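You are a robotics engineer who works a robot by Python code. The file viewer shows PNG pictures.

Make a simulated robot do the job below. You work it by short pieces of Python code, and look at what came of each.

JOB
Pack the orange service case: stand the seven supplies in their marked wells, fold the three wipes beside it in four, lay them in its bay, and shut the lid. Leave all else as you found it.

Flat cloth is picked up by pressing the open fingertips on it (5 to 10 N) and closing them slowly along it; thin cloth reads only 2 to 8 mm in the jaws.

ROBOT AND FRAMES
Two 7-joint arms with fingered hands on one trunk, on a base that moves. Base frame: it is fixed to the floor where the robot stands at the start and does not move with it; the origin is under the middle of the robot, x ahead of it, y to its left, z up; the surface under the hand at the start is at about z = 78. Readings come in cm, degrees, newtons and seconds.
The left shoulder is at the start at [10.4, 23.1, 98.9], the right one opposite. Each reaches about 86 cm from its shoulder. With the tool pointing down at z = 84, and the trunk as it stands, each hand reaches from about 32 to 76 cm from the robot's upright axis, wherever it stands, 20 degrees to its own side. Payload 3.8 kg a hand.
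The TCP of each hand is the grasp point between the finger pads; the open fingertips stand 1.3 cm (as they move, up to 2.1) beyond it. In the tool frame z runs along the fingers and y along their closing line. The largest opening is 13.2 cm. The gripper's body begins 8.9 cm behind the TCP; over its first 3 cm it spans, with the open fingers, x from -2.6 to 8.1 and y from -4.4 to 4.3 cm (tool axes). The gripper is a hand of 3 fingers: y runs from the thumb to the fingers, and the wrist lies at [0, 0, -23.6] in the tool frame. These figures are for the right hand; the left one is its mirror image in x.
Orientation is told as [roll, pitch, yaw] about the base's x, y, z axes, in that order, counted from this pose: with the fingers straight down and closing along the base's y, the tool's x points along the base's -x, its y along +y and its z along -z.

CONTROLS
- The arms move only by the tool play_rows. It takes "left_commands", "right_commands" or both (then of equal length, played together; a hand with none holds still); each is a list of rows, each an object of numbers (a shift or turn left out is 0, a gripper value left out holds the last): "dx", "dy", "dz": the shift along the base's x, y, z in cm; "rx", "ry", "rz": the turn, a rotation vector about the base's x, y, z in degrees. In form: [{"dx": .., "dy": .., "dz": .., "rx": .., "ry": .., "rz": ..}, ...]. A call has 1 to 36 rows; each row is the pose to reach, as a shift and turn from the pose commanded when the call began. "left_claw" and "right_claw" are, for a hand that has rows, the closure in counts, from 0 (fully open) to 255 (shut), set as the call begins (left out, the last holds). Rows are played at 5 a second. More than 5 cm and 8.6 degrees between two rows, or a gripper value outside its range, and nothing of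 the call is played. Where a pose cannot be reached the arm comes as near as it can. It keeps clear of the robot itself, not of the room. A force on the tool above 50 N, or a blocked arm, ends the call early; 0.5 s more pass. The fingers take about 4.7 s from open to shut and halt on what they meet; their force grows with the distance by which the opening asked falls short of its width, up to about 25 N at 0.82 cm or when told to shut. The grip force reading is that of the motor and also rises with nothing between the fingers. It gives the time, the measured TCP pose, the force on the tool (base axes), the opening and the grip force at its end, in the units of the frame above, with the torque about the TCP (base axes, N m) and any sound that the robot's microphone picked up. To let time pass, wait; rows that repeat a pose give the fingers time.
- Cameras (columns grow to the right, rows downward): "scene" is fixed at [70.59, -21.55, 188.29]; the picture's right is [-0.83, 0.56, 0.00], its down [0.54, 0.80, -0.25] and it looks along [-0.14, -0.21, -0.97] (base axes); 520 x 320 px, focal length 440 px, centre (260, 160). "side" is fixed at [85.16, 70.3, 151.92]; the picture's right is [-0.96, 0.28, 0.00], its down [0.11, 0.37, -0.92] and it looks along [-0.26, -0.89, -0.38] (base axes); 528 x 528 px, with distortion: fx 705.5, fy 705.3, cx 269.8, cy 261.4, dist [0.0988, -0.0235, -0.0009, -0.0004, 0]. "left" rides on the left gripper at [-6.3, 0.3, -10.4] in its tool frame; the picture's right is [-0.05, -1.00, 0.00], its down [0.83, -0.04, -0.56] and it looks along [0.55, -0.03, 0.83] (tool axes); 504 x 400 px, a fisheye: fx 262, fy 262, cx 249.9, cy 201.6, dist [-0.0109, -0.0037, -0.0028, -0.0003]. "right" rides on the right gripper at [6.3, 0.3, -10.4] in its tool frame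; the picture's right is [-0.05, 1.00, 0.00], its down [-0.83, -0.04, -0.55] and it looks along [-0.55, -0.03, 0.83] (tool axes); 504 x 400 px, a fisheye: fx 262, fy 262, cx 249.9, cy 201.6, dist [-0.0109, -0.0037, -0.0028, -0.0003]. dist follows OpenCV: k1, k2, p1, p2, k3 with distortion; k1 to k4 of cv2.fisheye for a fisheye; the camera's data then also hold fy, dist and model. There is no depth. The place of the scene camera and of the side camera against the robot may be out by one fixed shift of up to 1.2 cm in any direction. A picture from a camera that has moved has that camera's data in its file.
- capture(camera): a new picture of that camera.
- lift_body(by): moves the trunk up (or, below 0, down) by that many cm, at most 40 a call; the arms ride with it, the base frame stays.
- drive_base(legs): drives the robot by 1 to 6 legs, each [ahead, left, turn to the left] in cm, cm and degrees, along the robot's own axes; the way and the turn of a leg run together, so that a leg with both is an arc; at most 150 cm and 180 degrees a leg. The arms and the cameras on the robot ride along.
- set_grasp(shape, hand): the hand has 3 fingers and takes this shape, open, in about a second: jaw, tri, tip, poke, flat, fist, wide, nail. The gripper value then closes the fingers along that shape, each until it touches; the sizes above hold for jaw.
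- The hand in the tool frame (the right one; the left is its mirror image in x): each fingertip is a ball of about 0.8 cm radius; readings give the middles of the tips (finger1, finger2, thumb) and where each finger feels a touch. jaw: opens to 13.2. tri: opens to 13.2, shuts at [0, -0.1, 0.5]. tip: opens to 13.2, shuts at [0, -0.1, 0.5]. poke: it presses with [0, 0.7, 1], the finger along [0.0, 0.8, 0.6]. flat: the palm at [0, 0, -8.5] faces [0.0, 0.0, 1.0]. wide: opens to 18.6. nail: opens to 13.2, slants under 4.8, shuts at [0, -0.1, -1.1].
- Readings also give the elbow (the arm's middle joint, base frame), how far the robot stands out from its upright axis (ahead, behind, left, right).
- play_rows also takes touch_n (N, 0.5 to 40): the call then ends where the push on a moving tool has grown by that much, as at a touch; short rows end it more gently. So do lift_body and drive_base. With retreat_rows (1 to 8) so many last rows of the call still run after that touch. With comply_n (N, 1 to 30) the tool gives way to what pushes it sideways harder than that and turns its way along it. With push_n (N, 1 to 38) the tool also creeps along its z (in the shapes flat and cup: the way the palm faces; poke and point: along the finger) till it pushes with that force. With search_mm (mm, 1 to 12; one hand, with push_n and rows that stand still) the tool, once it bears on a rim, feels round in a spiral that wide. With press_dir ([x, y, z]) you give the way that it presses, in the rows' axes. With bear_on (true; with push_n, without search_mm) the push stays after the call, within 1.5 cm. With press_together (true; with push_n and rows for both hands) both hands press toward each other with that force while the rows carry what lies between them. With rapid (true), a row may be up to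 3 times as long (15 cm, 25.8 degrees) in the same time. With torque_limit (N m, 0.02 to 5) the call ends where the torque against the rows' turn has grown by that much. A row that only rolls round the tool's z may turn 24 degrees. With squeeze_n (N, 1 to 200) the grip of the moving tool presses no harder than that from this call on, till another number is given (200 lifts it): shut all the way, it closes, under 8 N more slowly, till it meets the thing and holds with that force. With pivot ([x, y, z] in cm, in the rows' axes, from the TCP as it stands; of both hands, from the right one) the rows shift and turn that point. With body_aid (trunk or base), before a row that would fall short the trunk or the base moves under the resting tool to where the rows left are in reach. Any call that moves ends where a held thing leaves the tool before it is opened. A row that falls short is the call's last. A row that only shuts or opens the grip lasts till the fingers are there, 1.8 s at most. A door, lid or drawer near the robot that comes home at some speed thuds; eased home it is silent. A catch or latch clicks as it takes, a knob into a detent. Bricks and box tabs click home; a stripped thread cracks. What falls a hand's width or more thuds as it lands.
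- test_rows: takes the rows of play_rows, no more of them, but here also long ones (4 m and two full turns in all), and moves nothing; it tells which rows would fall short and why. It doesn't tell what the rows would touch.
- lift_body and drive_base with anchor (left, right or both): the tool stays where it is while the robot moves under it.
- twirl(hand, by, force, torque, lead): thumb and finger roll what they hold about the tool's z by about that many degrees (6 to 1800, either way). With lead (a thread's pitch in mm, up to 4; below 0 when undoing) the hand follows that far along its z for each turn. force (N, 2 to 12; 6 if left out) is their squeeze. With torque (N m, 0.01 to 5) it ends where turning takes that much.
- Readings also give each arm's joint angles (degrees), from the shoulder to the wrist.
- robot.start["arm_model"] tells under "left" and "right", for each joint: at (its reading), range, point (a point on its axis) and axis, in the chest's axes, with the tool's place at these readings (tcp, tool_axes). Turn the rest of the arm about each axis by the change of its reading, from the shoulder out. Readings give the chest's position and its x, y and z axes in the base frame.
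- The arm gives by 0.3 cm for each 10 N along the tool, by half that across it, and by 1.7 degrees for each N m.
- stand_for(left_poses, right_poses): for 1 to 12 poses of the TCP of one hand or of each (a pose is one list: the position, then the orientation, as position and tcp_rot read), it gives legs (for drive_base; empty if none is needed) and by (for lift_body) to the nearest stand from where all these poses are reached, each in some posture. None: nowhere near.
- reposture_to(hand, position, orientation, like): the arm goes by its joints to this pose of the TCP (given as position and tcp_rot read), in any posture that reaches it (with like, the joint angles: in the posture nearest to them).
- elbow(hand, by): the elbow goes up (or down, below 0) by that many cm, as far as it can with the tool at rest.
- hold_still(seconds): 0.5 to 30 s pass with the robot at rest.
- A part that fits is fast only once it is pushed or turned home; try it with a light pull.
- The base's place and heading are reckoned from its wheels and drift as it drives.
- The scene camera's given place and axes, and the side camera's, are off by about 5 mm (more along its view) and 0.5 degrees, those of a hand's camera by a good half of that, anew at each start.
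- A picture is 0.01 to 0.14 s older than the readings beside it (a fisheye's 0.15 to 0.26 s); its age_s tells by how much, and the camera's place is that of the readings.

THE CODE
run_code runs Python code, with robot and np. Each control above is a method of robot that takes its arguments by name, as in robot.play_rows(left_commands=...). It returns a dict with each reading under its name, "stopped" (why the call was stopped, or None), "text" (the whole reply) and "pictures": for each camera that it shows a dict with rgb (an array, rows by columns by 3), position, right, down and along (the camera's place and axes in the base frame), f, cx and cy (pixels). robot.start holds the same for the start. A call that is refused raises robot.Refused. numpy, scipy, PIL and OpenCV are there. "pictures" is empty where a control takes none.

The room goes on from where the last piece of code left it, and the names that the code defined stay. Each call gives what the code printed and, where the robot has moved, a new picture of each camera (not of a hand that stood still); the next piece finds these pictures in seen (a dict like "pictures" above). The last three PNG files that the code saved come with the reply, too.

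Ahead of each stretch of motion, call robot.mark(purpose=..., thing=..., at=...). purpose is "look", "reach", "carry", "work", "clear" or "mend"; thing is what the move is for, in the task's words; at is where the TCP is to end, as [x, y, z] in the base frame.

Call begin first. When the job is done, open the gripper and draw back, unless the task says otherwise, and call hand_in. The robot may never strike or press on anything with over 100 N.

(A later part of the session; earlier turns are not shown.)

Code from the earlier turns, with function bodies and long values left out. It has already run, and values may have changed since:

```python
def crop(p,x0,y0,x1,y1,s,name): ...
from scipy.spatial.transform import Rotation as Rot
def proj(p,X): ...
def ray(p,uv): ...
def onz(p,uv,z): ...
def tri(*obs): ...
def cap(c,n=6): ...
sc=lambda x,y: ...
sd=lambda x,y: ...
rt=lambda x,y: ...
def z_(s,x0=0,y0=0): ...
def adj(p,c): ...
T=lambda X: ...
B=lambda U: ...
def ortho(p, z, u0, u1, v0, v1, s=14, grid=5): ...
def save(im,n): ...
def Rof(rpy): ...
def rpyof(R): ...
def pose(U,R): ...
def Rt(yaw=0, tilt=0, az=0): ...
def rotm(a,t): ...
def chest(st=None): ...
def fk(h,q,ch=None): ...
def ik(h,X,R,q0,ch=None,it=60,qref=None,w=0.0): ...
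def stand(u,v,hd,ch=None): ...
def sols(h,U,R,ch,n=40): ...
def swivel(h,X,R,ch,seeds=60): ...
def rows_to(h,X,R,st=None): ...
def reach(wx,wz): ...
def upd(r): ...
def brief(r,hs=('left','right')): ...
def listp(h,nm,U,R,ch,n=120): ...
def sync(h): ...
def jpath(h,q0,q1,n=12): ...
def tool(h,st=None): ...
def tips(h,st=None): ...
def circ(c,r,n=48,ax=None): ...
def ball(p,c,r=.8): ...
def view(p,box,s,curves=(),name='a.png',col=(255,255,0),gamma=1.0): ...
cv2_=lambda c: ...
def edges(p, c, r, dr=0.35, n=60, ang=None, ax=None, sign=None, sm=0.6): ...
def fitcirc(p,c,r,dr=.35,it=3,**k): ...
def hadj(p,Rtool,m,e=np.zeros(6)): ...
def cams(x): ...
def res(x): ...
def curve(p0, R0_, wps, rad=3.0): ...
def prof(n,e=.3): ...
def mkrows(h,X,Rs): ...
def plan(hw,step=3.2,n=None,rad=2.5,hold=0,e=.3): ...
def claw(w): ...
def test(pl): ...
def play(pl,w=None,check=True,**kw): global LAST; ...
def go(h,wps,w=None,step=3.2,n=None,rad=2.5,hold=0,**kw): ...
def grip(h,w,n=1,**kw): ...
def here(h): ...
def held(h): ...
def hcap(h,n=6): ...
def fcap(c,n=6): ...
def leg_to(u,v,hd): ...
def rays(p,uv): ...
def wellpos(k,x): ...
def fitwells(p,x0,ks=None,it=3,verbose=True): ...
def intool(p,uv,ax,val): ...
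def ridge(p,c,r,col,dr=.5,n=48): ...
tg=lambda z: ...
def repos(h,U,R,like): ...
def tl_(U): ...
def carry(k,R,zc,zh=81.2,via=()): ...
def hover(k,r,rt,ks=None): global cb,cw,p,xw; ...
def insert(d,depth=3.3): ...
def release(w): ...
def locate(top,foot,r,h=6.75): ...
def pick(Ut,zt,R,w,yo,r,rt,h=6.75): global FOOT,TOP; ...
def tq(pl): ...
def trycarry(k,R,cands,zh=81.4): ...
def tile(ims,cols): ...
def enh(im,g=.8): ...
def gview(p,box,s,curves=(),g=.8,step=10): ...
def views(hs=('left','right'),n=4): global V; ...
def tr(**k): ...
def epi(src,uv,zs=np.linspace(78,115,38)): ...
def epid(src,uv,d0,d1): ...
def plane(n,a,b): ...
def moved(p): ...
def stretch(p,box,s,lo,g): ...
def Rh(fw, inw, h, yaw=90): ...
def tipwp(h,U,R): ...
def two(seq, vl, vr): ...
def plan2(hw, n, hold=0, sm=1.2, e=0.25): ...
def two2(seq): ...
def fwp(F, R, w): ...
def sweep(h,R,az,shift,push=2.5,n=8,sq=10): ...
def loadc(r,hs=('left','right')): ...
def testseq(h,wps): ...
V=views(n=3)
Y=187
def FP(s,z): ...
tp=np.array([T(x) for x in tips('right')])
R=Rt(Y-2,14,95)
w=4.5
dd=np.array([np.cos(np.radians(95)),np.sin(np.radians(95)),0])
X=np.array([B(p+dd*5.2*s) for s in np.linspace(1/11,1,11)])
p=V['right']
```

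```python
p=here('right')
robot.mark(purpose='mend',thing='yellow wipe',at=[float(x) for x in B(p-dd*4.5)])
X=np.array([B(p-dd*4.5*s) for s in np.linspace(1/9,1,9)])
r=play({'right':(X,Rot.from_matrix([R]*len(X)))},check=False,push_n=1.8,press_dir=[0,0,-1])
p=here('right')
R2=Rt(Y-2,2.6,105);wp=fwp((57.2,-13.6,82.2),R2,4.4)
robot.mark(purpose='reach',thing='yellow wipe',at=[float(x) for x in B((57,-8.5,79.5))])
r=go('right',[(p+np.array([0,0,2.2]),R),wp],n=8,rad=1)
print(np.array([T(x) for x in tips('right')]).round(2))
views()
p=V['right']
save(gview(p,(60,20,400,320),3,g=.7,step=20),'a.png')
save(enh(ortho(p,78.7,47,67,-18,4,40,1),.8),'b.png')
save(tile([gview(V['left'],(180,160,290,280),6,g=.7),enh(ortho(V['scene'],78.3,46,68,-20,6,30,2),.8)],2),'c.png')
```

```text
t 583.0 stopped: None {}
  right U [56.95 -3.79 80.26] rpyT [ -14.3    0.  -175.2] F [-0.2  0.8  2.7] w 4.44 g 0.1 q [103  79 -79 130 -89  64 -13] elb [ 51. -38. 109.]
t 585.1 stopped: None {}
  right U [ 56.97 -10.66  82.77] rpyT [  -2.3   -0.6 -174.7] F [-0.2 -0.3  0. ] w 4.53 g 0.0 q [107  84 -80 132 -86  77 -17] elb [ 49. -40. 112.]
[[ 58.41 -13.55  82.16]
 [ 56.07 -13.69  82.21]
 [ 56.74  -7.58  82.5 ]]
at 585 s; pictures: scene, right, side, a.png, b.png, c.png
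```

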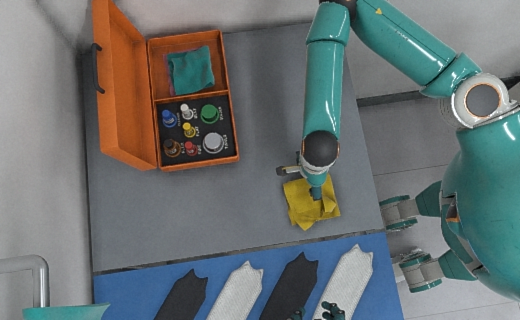

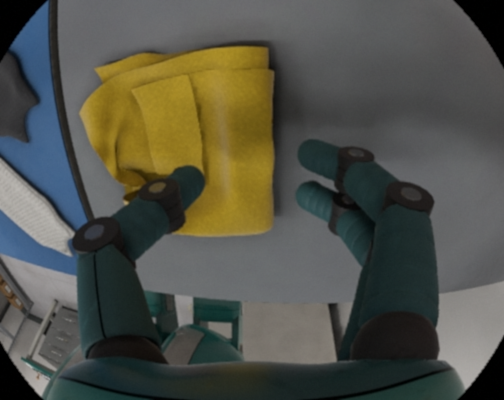

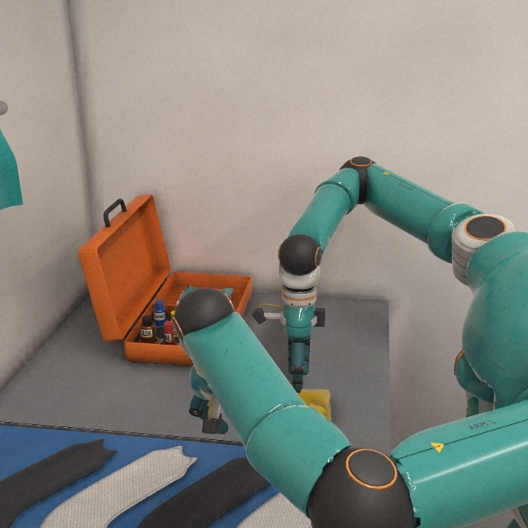

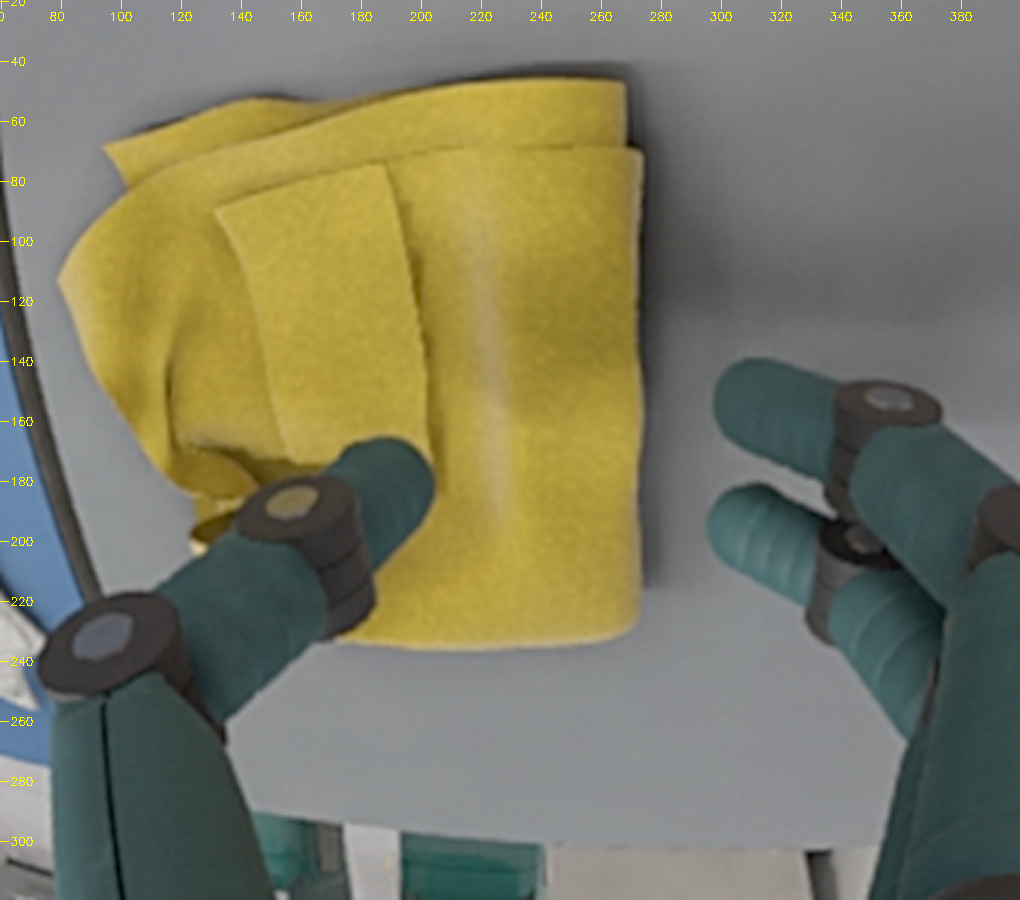

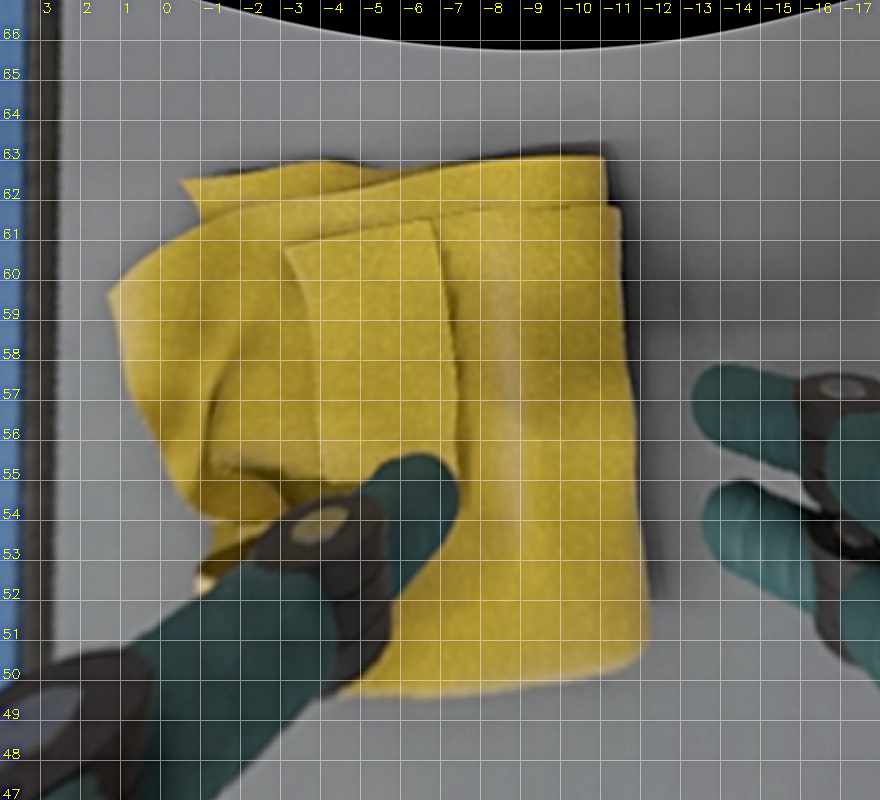

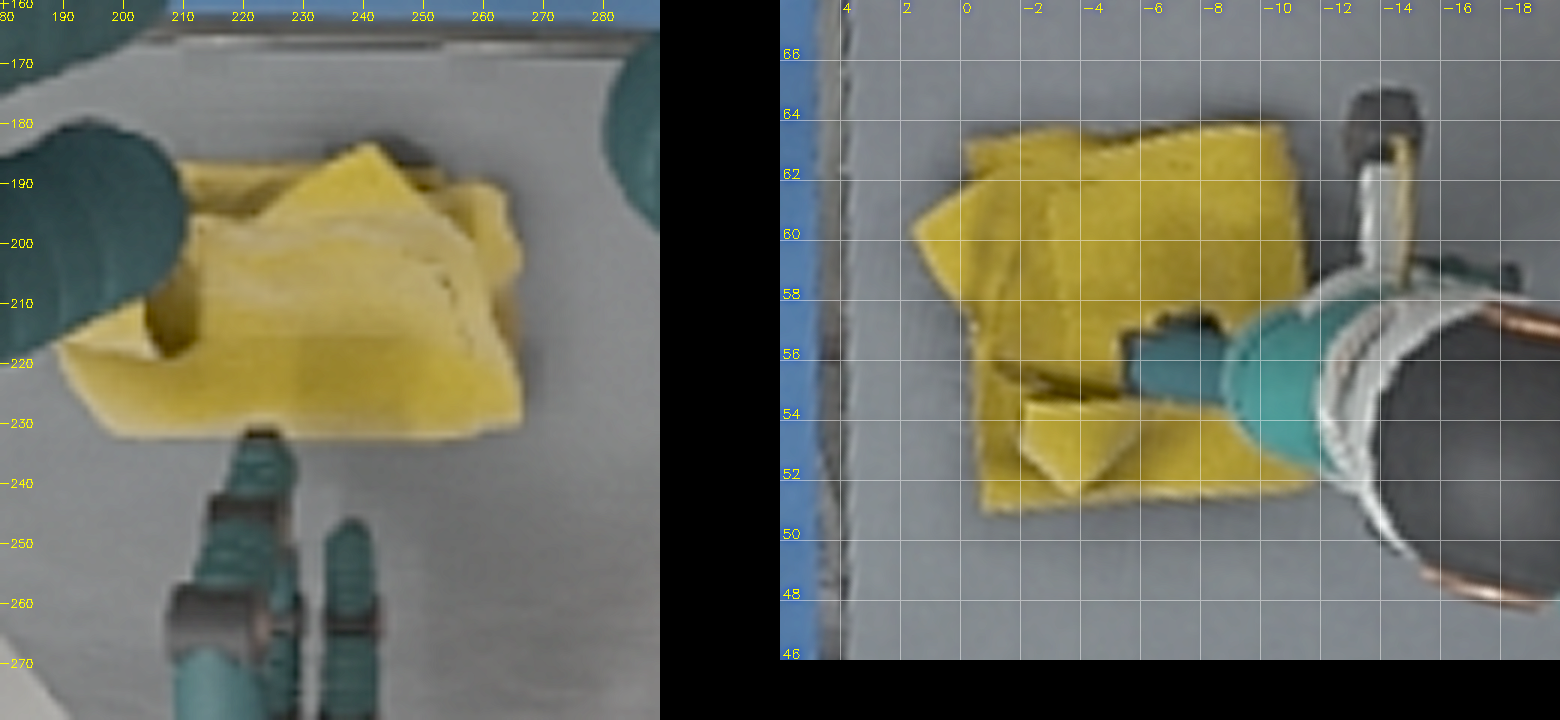

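```python
r=go('right',[fwp((57.2,-13.3,79.7),R2,4.5)],n=4)
r=sweep('right',R2,95,2.4,n=9)
tp=np.array([T(x) for x in tips('right')]);print(np.linalg.norm(tp[:2]-tp[2],axis=1)-1.6)
views()
p=V['right']
save(gview(p,(60,20,400,320),3,g=.7,step=20),'a.png')
save(tile([gview(V['left'],(180,160,290,280),6,g=.7),enh(ortho(V['scene'],78.3,46,68,-20,6,30,2),.8)],2),'c.png')
```

```text
t 586.4 stopped: None {}
  right U [ 57.04 -10.31  80.24] rpyT [  -2.4   -0.6 -174.8] F [-0.5 -0.3  0.1] w 4.53 g 0.0 q [104  82 -81 131 -90  75 -16] elb [ 49. -39. 111.]
t 587.7 stopped: stopped in row 4 (right hand): the force on the tool changed by as much as was asked; the commanded pose now lies on the row's line, as far along as the tool got {}
  right U [ 57.03 -10.33  79.41] rpyT [  -2.3   -0.6 -174.7] F [-0.3 -0.3  1.1] w 4.54 g 0.1 q [102  82 -81 131 -91  74 -15] elb [ 50. -39. 110.]
[[ 58.46 -13.21  78.8 ]
 [ 56.13 -13.35  78.85]
 [ 56.8   -7.24  79.14]]
t 590.5 stopped: None {}
  right U [56.82 -7.93 79.58] rpyT [  -2.5   -0.5 -175.1] F [-0.4 -1.8  1.7] w 0.0 g 9.6 q [103  78 -80 130 -92  75 -11] elb [ 51. -38. 110.]
[[58.09 -8.38 78.83]
 [55.69 -8.7  78.78]
 [56.8  -7.29 79.23]]
[0.14 0.25]
at 591 s; pictures: scene, right, side, a.png, c.png
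```

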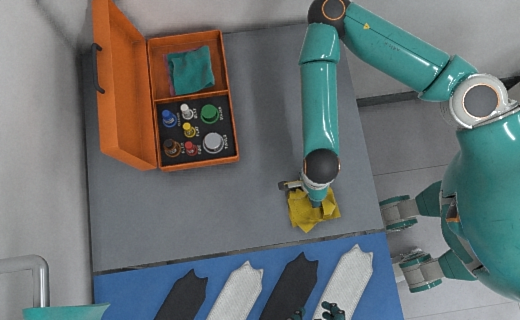

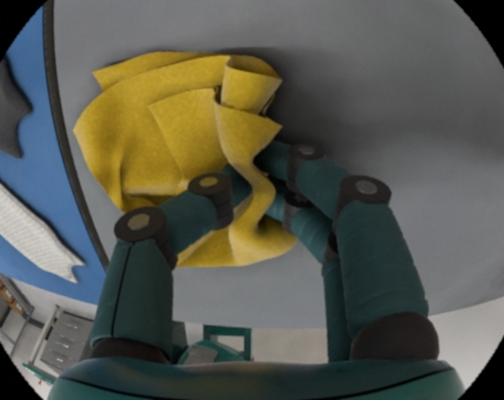

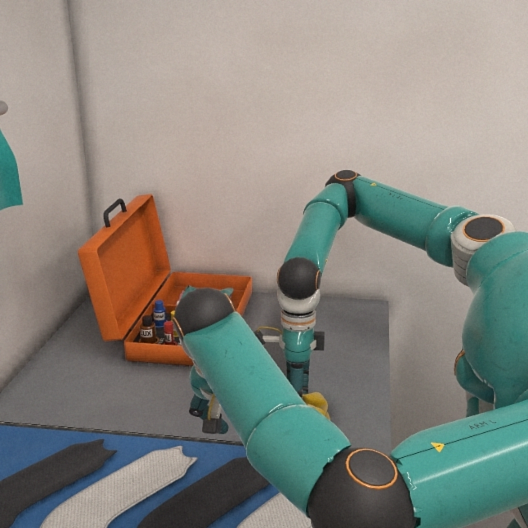

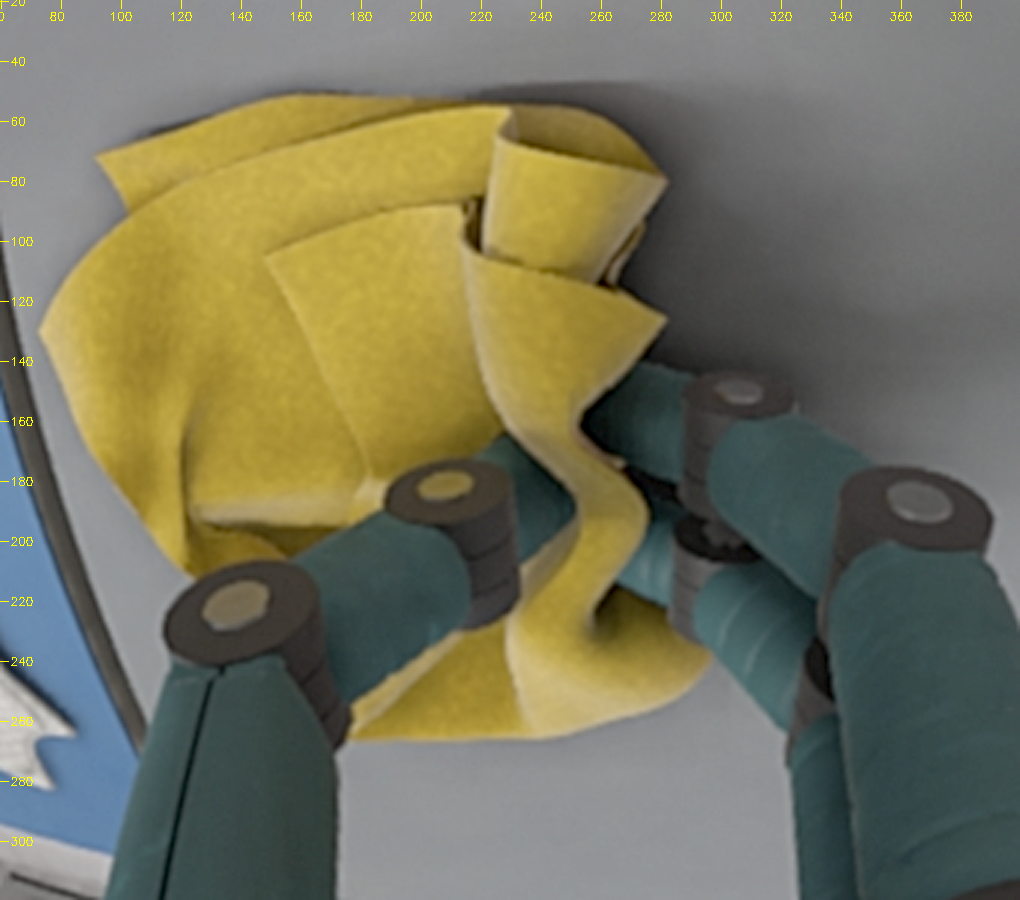

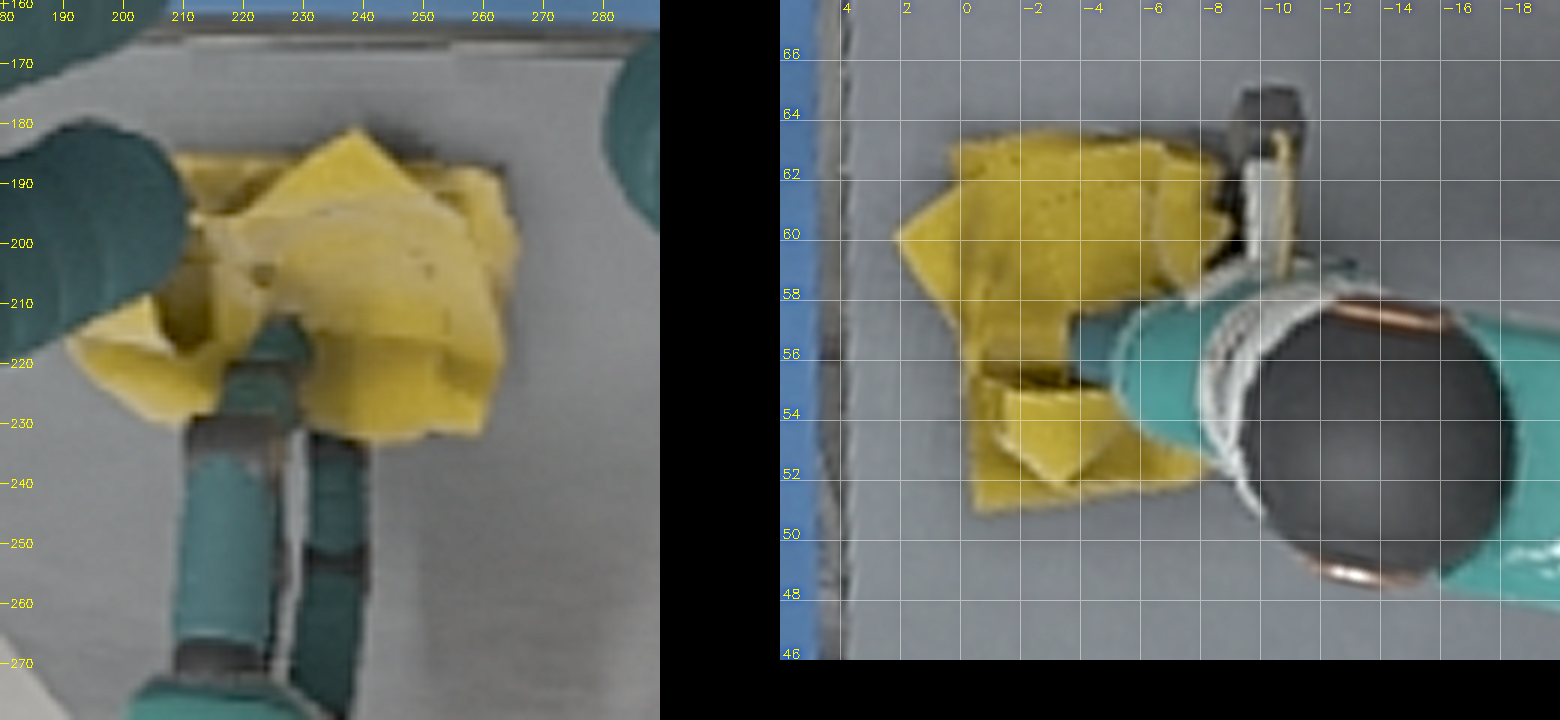

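```python
robot.mark(purpose='carry',thing='yellow wipe',at=[float(x) for x in B((80.2,-44.7,82.6))])
r=go('right',[((56.9,-7.3,84.5),Rt(Y-2,0,0))],n=5,squeeze_n=12)
tp=np.array([T(x) for x in tips('right')]);print(tp.round(2),np.linalg.norm(tp[:2]-tp[2],axis=1)-1.6)
views()
p=V['right']
save(gview(p,(60,20,400,320),3,g=.7,step=20),'a.png')
save(tile([gview(V['left'],(180,160,290,280),6,g=.7),enh(ortho(V['scene'],78.3,46,68,-20,6,30,2),.8)],2),'c.png')
```

```text
t 592.0 stopped: None {}
  right U [56.86 -7.29 84.49] rpyT [  -0.3    0.1 -175.1] F [-0.4  0.  -0.3] w 0.0 g 12.0 q [109  77 -77 130 -85  82  -9] elb [ 52. -37. 112.]
[[58.15 -7.77 83.78]
 [55.74 -8.09 83.7 ]
 [56.85 -6.66 84.11]] [0.14 0.25]
at 592 s; pictures: scene, right, side, a.png, c.png
```

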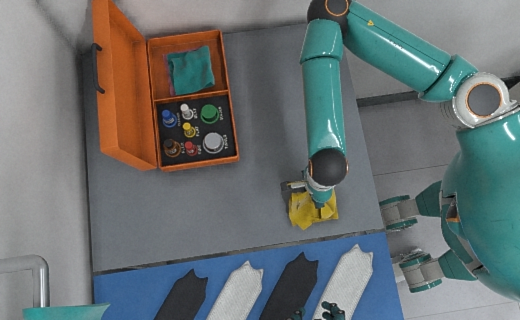

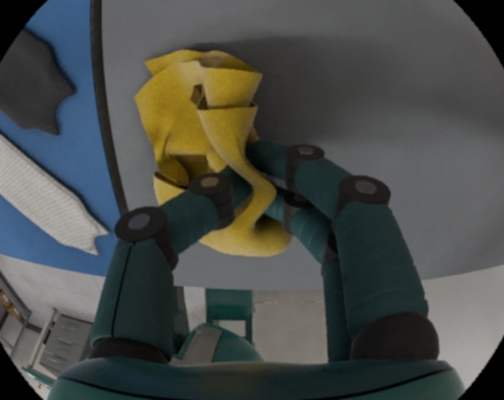

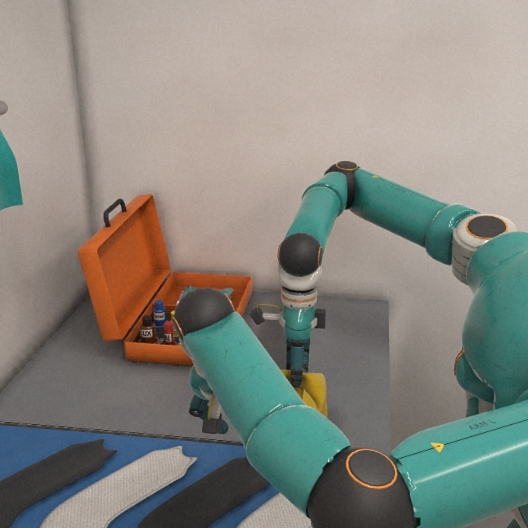

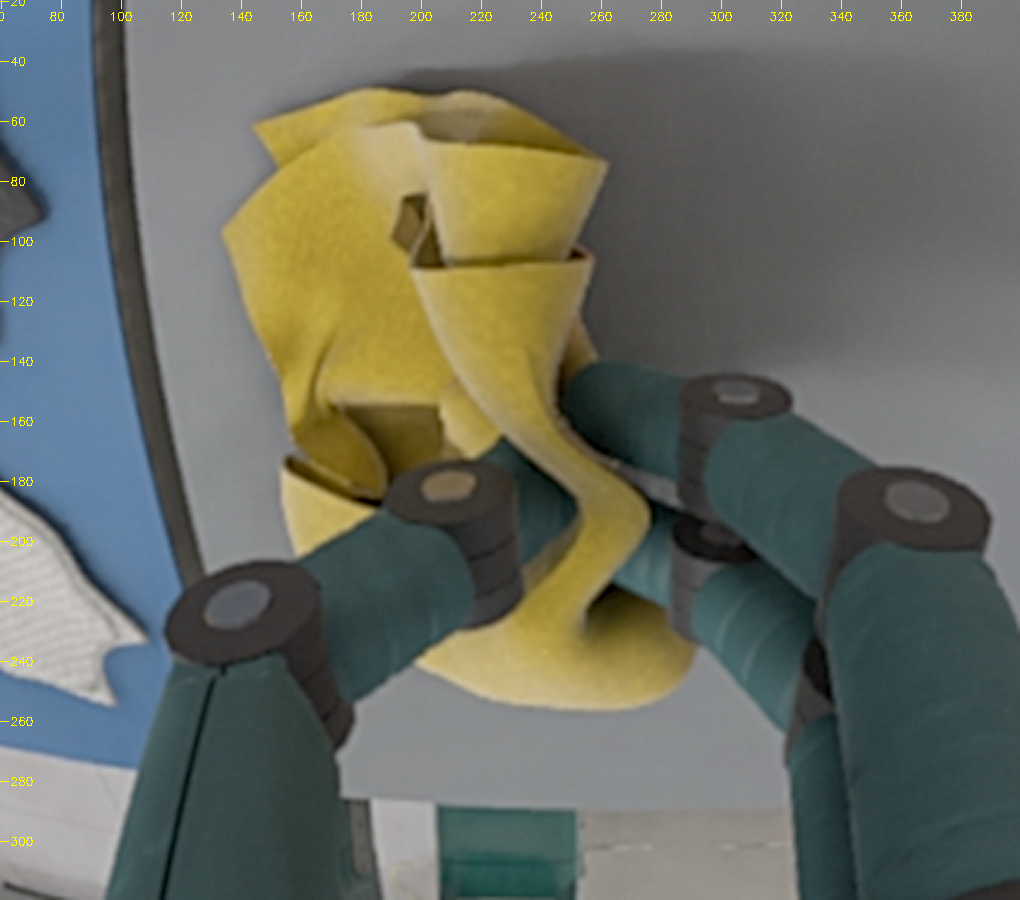

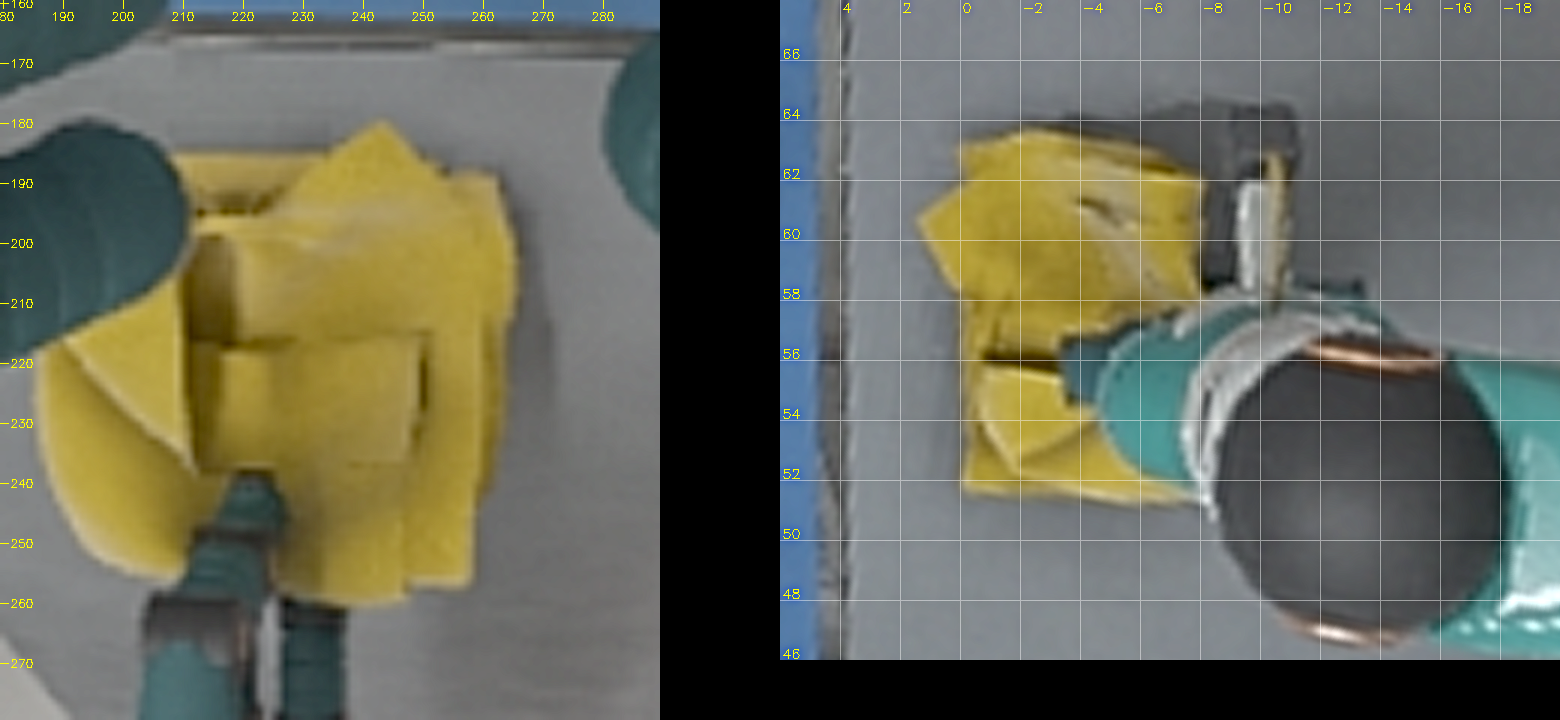

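```python
r=go('right',[((57.2,-7.0,89),Rt(Y-2,4,-90)),((58.3,-9,94),Rt(Y-4,10,-90))],n=7)
import time
views(n=1);views(n=3)
p=V['right']
save(gview(p,(100,20,400,320),3,g=.7,step=20),'a.png')
save(gview(V['left'],(160,200,320,380),5,g=.7),'b.png')
save(gview(V['side'],(240,290,360,410),7,g=.8),'c.png')
```

```text
t 593.8 stopped: None {}
  right U [58.24 -8.93 93.95] rpyT [   9.8   -0.7 -176.8] F [-0.7 -0.2 -0.2] w 0.0 g 11.7 q [123  74 -75 123 -73 100 -10] elb [ 52. -34. 116.]
at 594 s; pictures: scene, right, side, a.png, b.png, c.png
```

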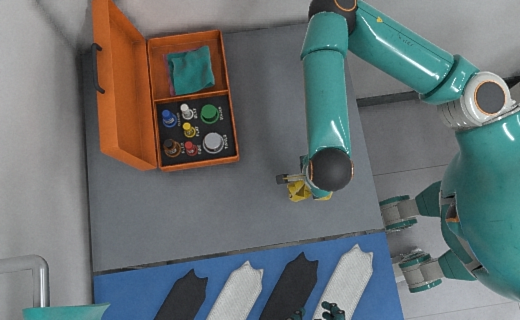

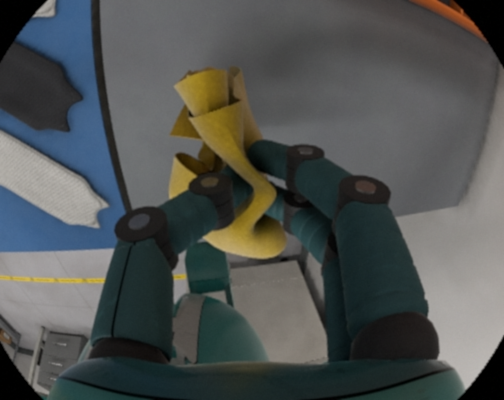

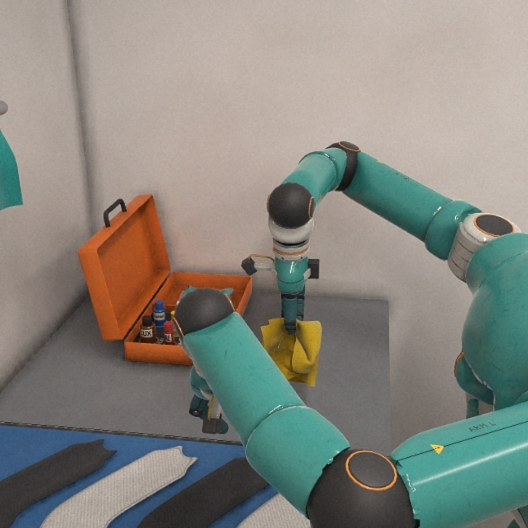

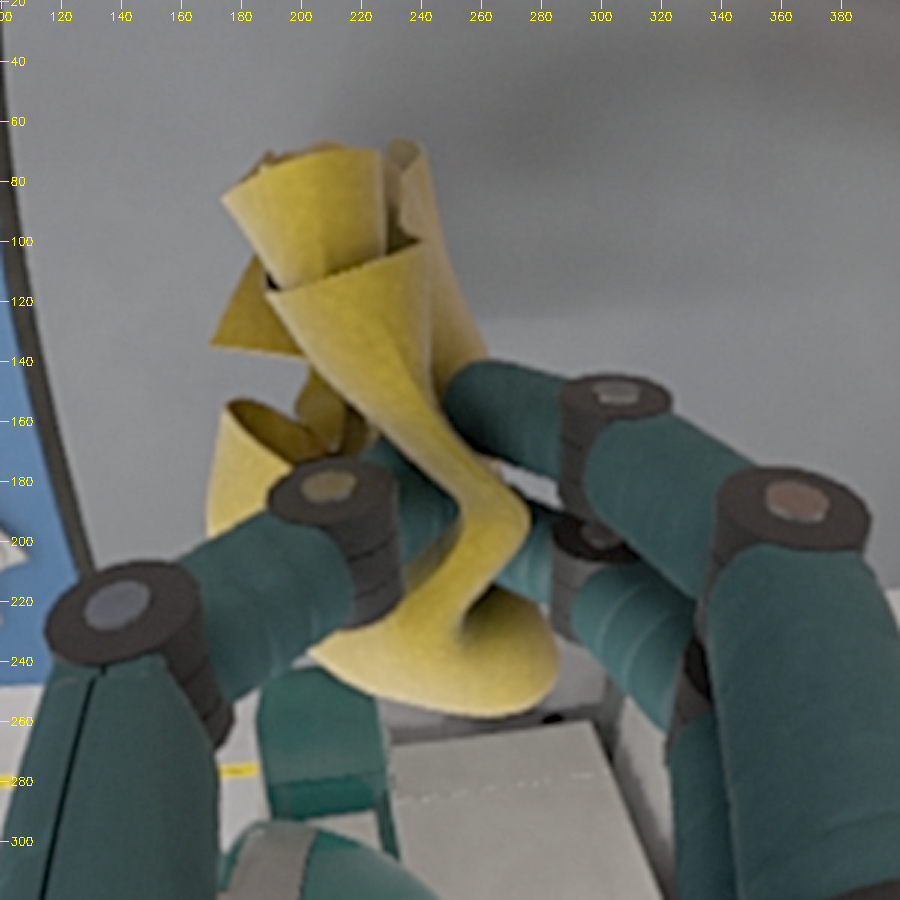

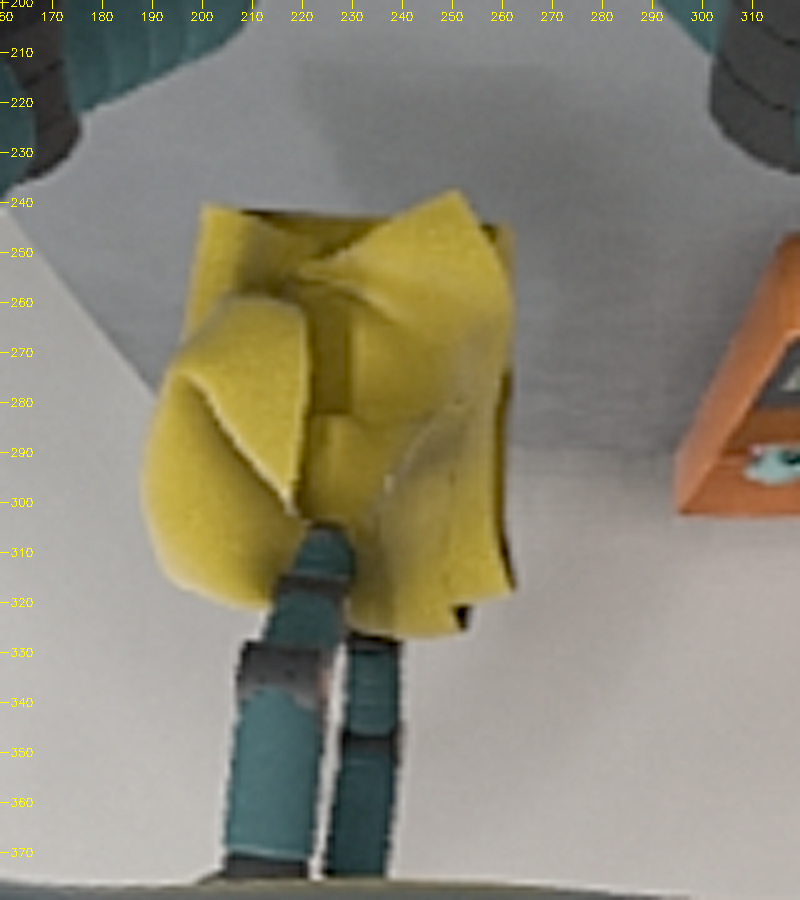

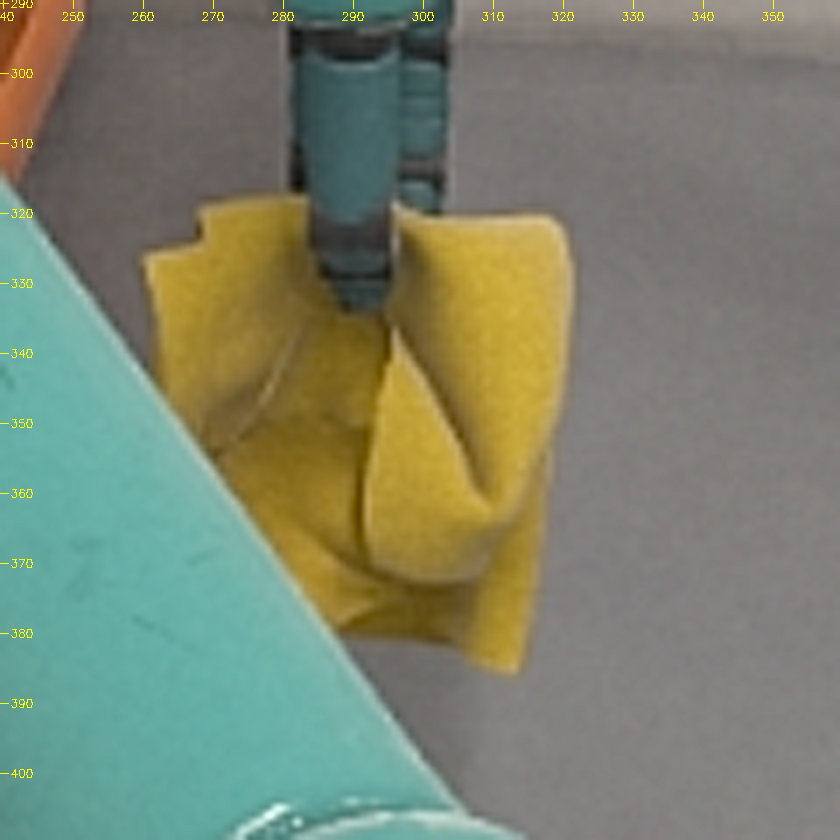

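```python
r=go('right',[((59,-11,95),Rt(180,20,90)),((60,-13,95),Rt(176,50,86))],n=10)
views(n=1);views(n=3)
p=V['right']
save(gview(p,(100,20,400,320),3,g=.7,step=20),'a.png')
save(gview(V['left'],(160,200,320,380),5,g=.7),'b.png')
save(gview(V['side'],(230,270,350,390),7,g=.8),'c.png')
```

```text
t 596.5 stopped: None {}
  right U [ 60.05 -12.99  95.  ] rpyT [-50.1  -0.1 175.8] F [-0.8 -0.   0.4] w 0.0 g 12.0 q [ 98 115 -76 122 -29  50 -71] elb [ 34. -47. 116.]
at 597 s; pictures: scene, right, side, a.png, b.png, c.png
```

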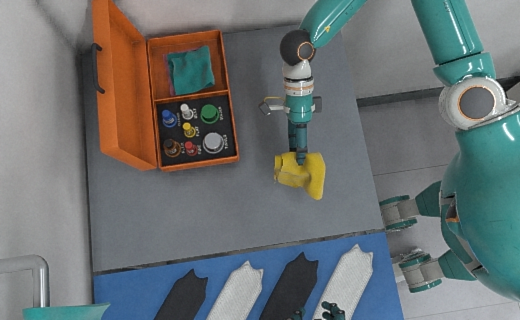

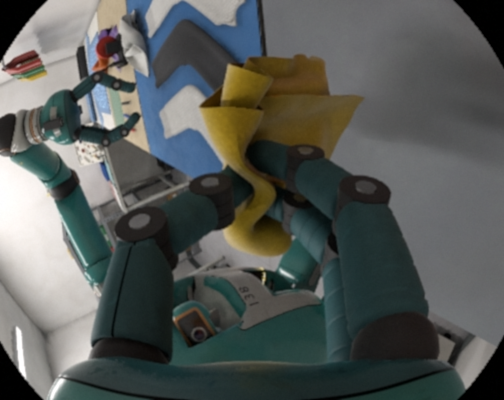

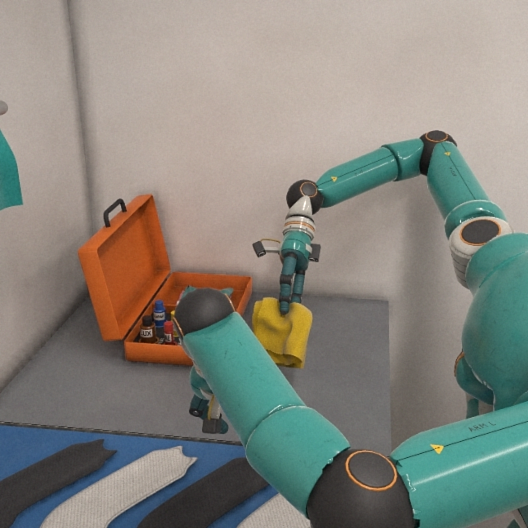

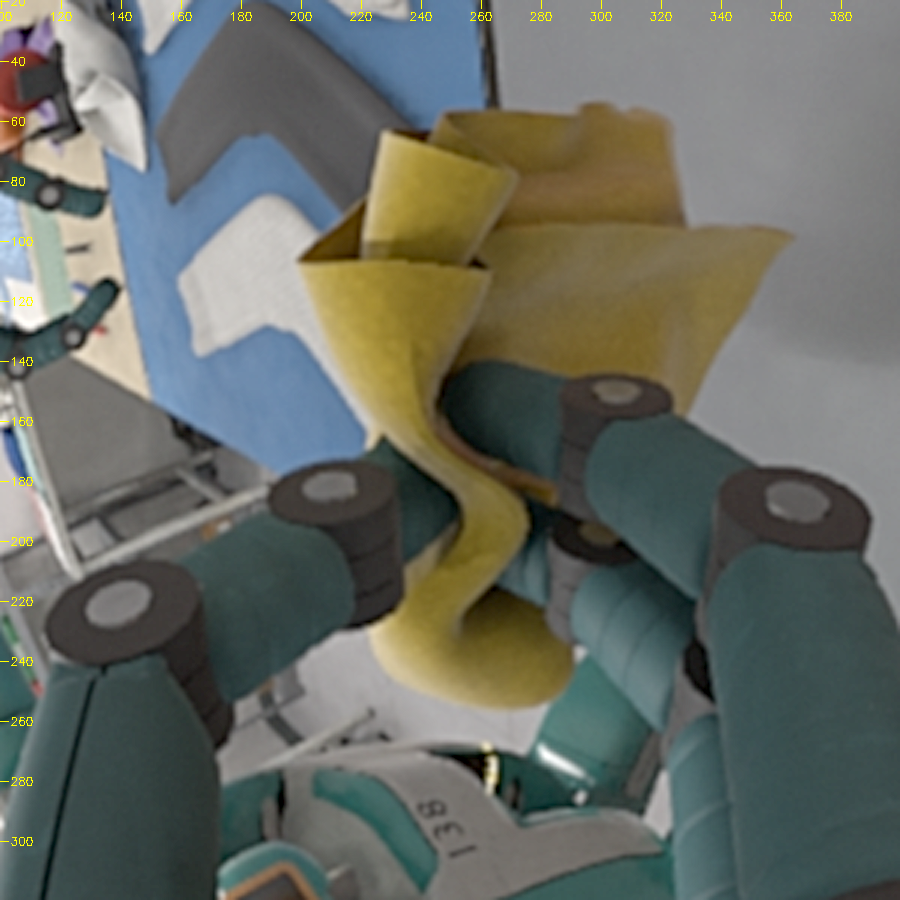

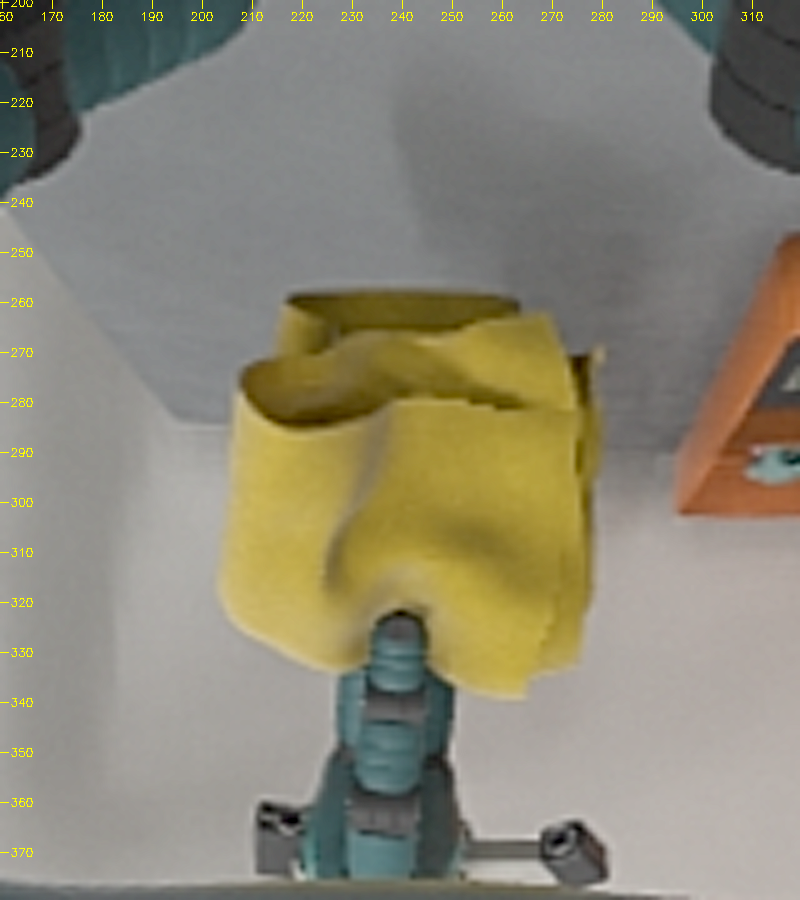

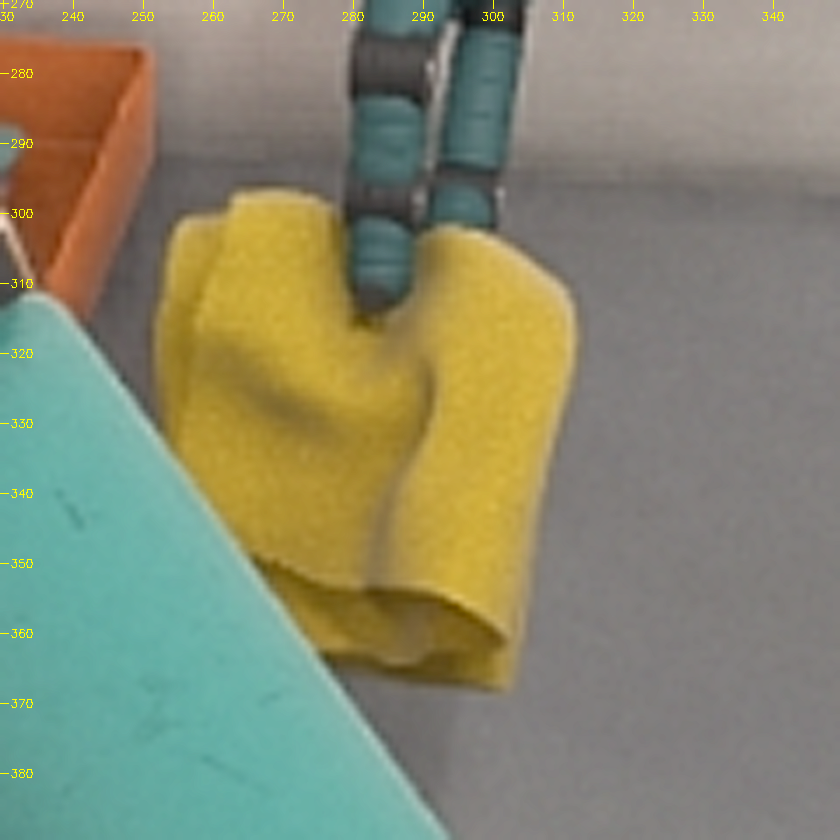

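```python
wps=[((64,-25,97),Rt(150,30,60)),((70,-39,97.5),Rt(115,18,25)),((79,-44.6,97),Rt(95,16,5)),((84.5,-44.6,94.5),Rt(90,18,0)),((86.9,-44.6,92.8),Rt(90,19,0))]
r=go('right',wps,n=23)
views(n=1);views(n=3)
p=V['right']
save(gview(p,(60,0,440,320),3,g=.7,step=20),'a.png')
save(enh(ortho(V['scene'],83,68,100,-62,-30,25,2),.7),'b.png')
save(gview(V['side'],(140,220,280,340),7,g=.7),'c.png')
```

```text
t 602.3 stopped: None {}
  right U [ 86.83 -44.6   92.75] rpyT [-19.1   0.1  90. ] F [-0.5 -0.4 -0.3] w 0.0 g 12.0 q [102  80 -62  42 -88  80  -6] elb [ 50. -39. 111.]
at 603 s; pictures: scene, right, side, a.png, b.png, c.png
```

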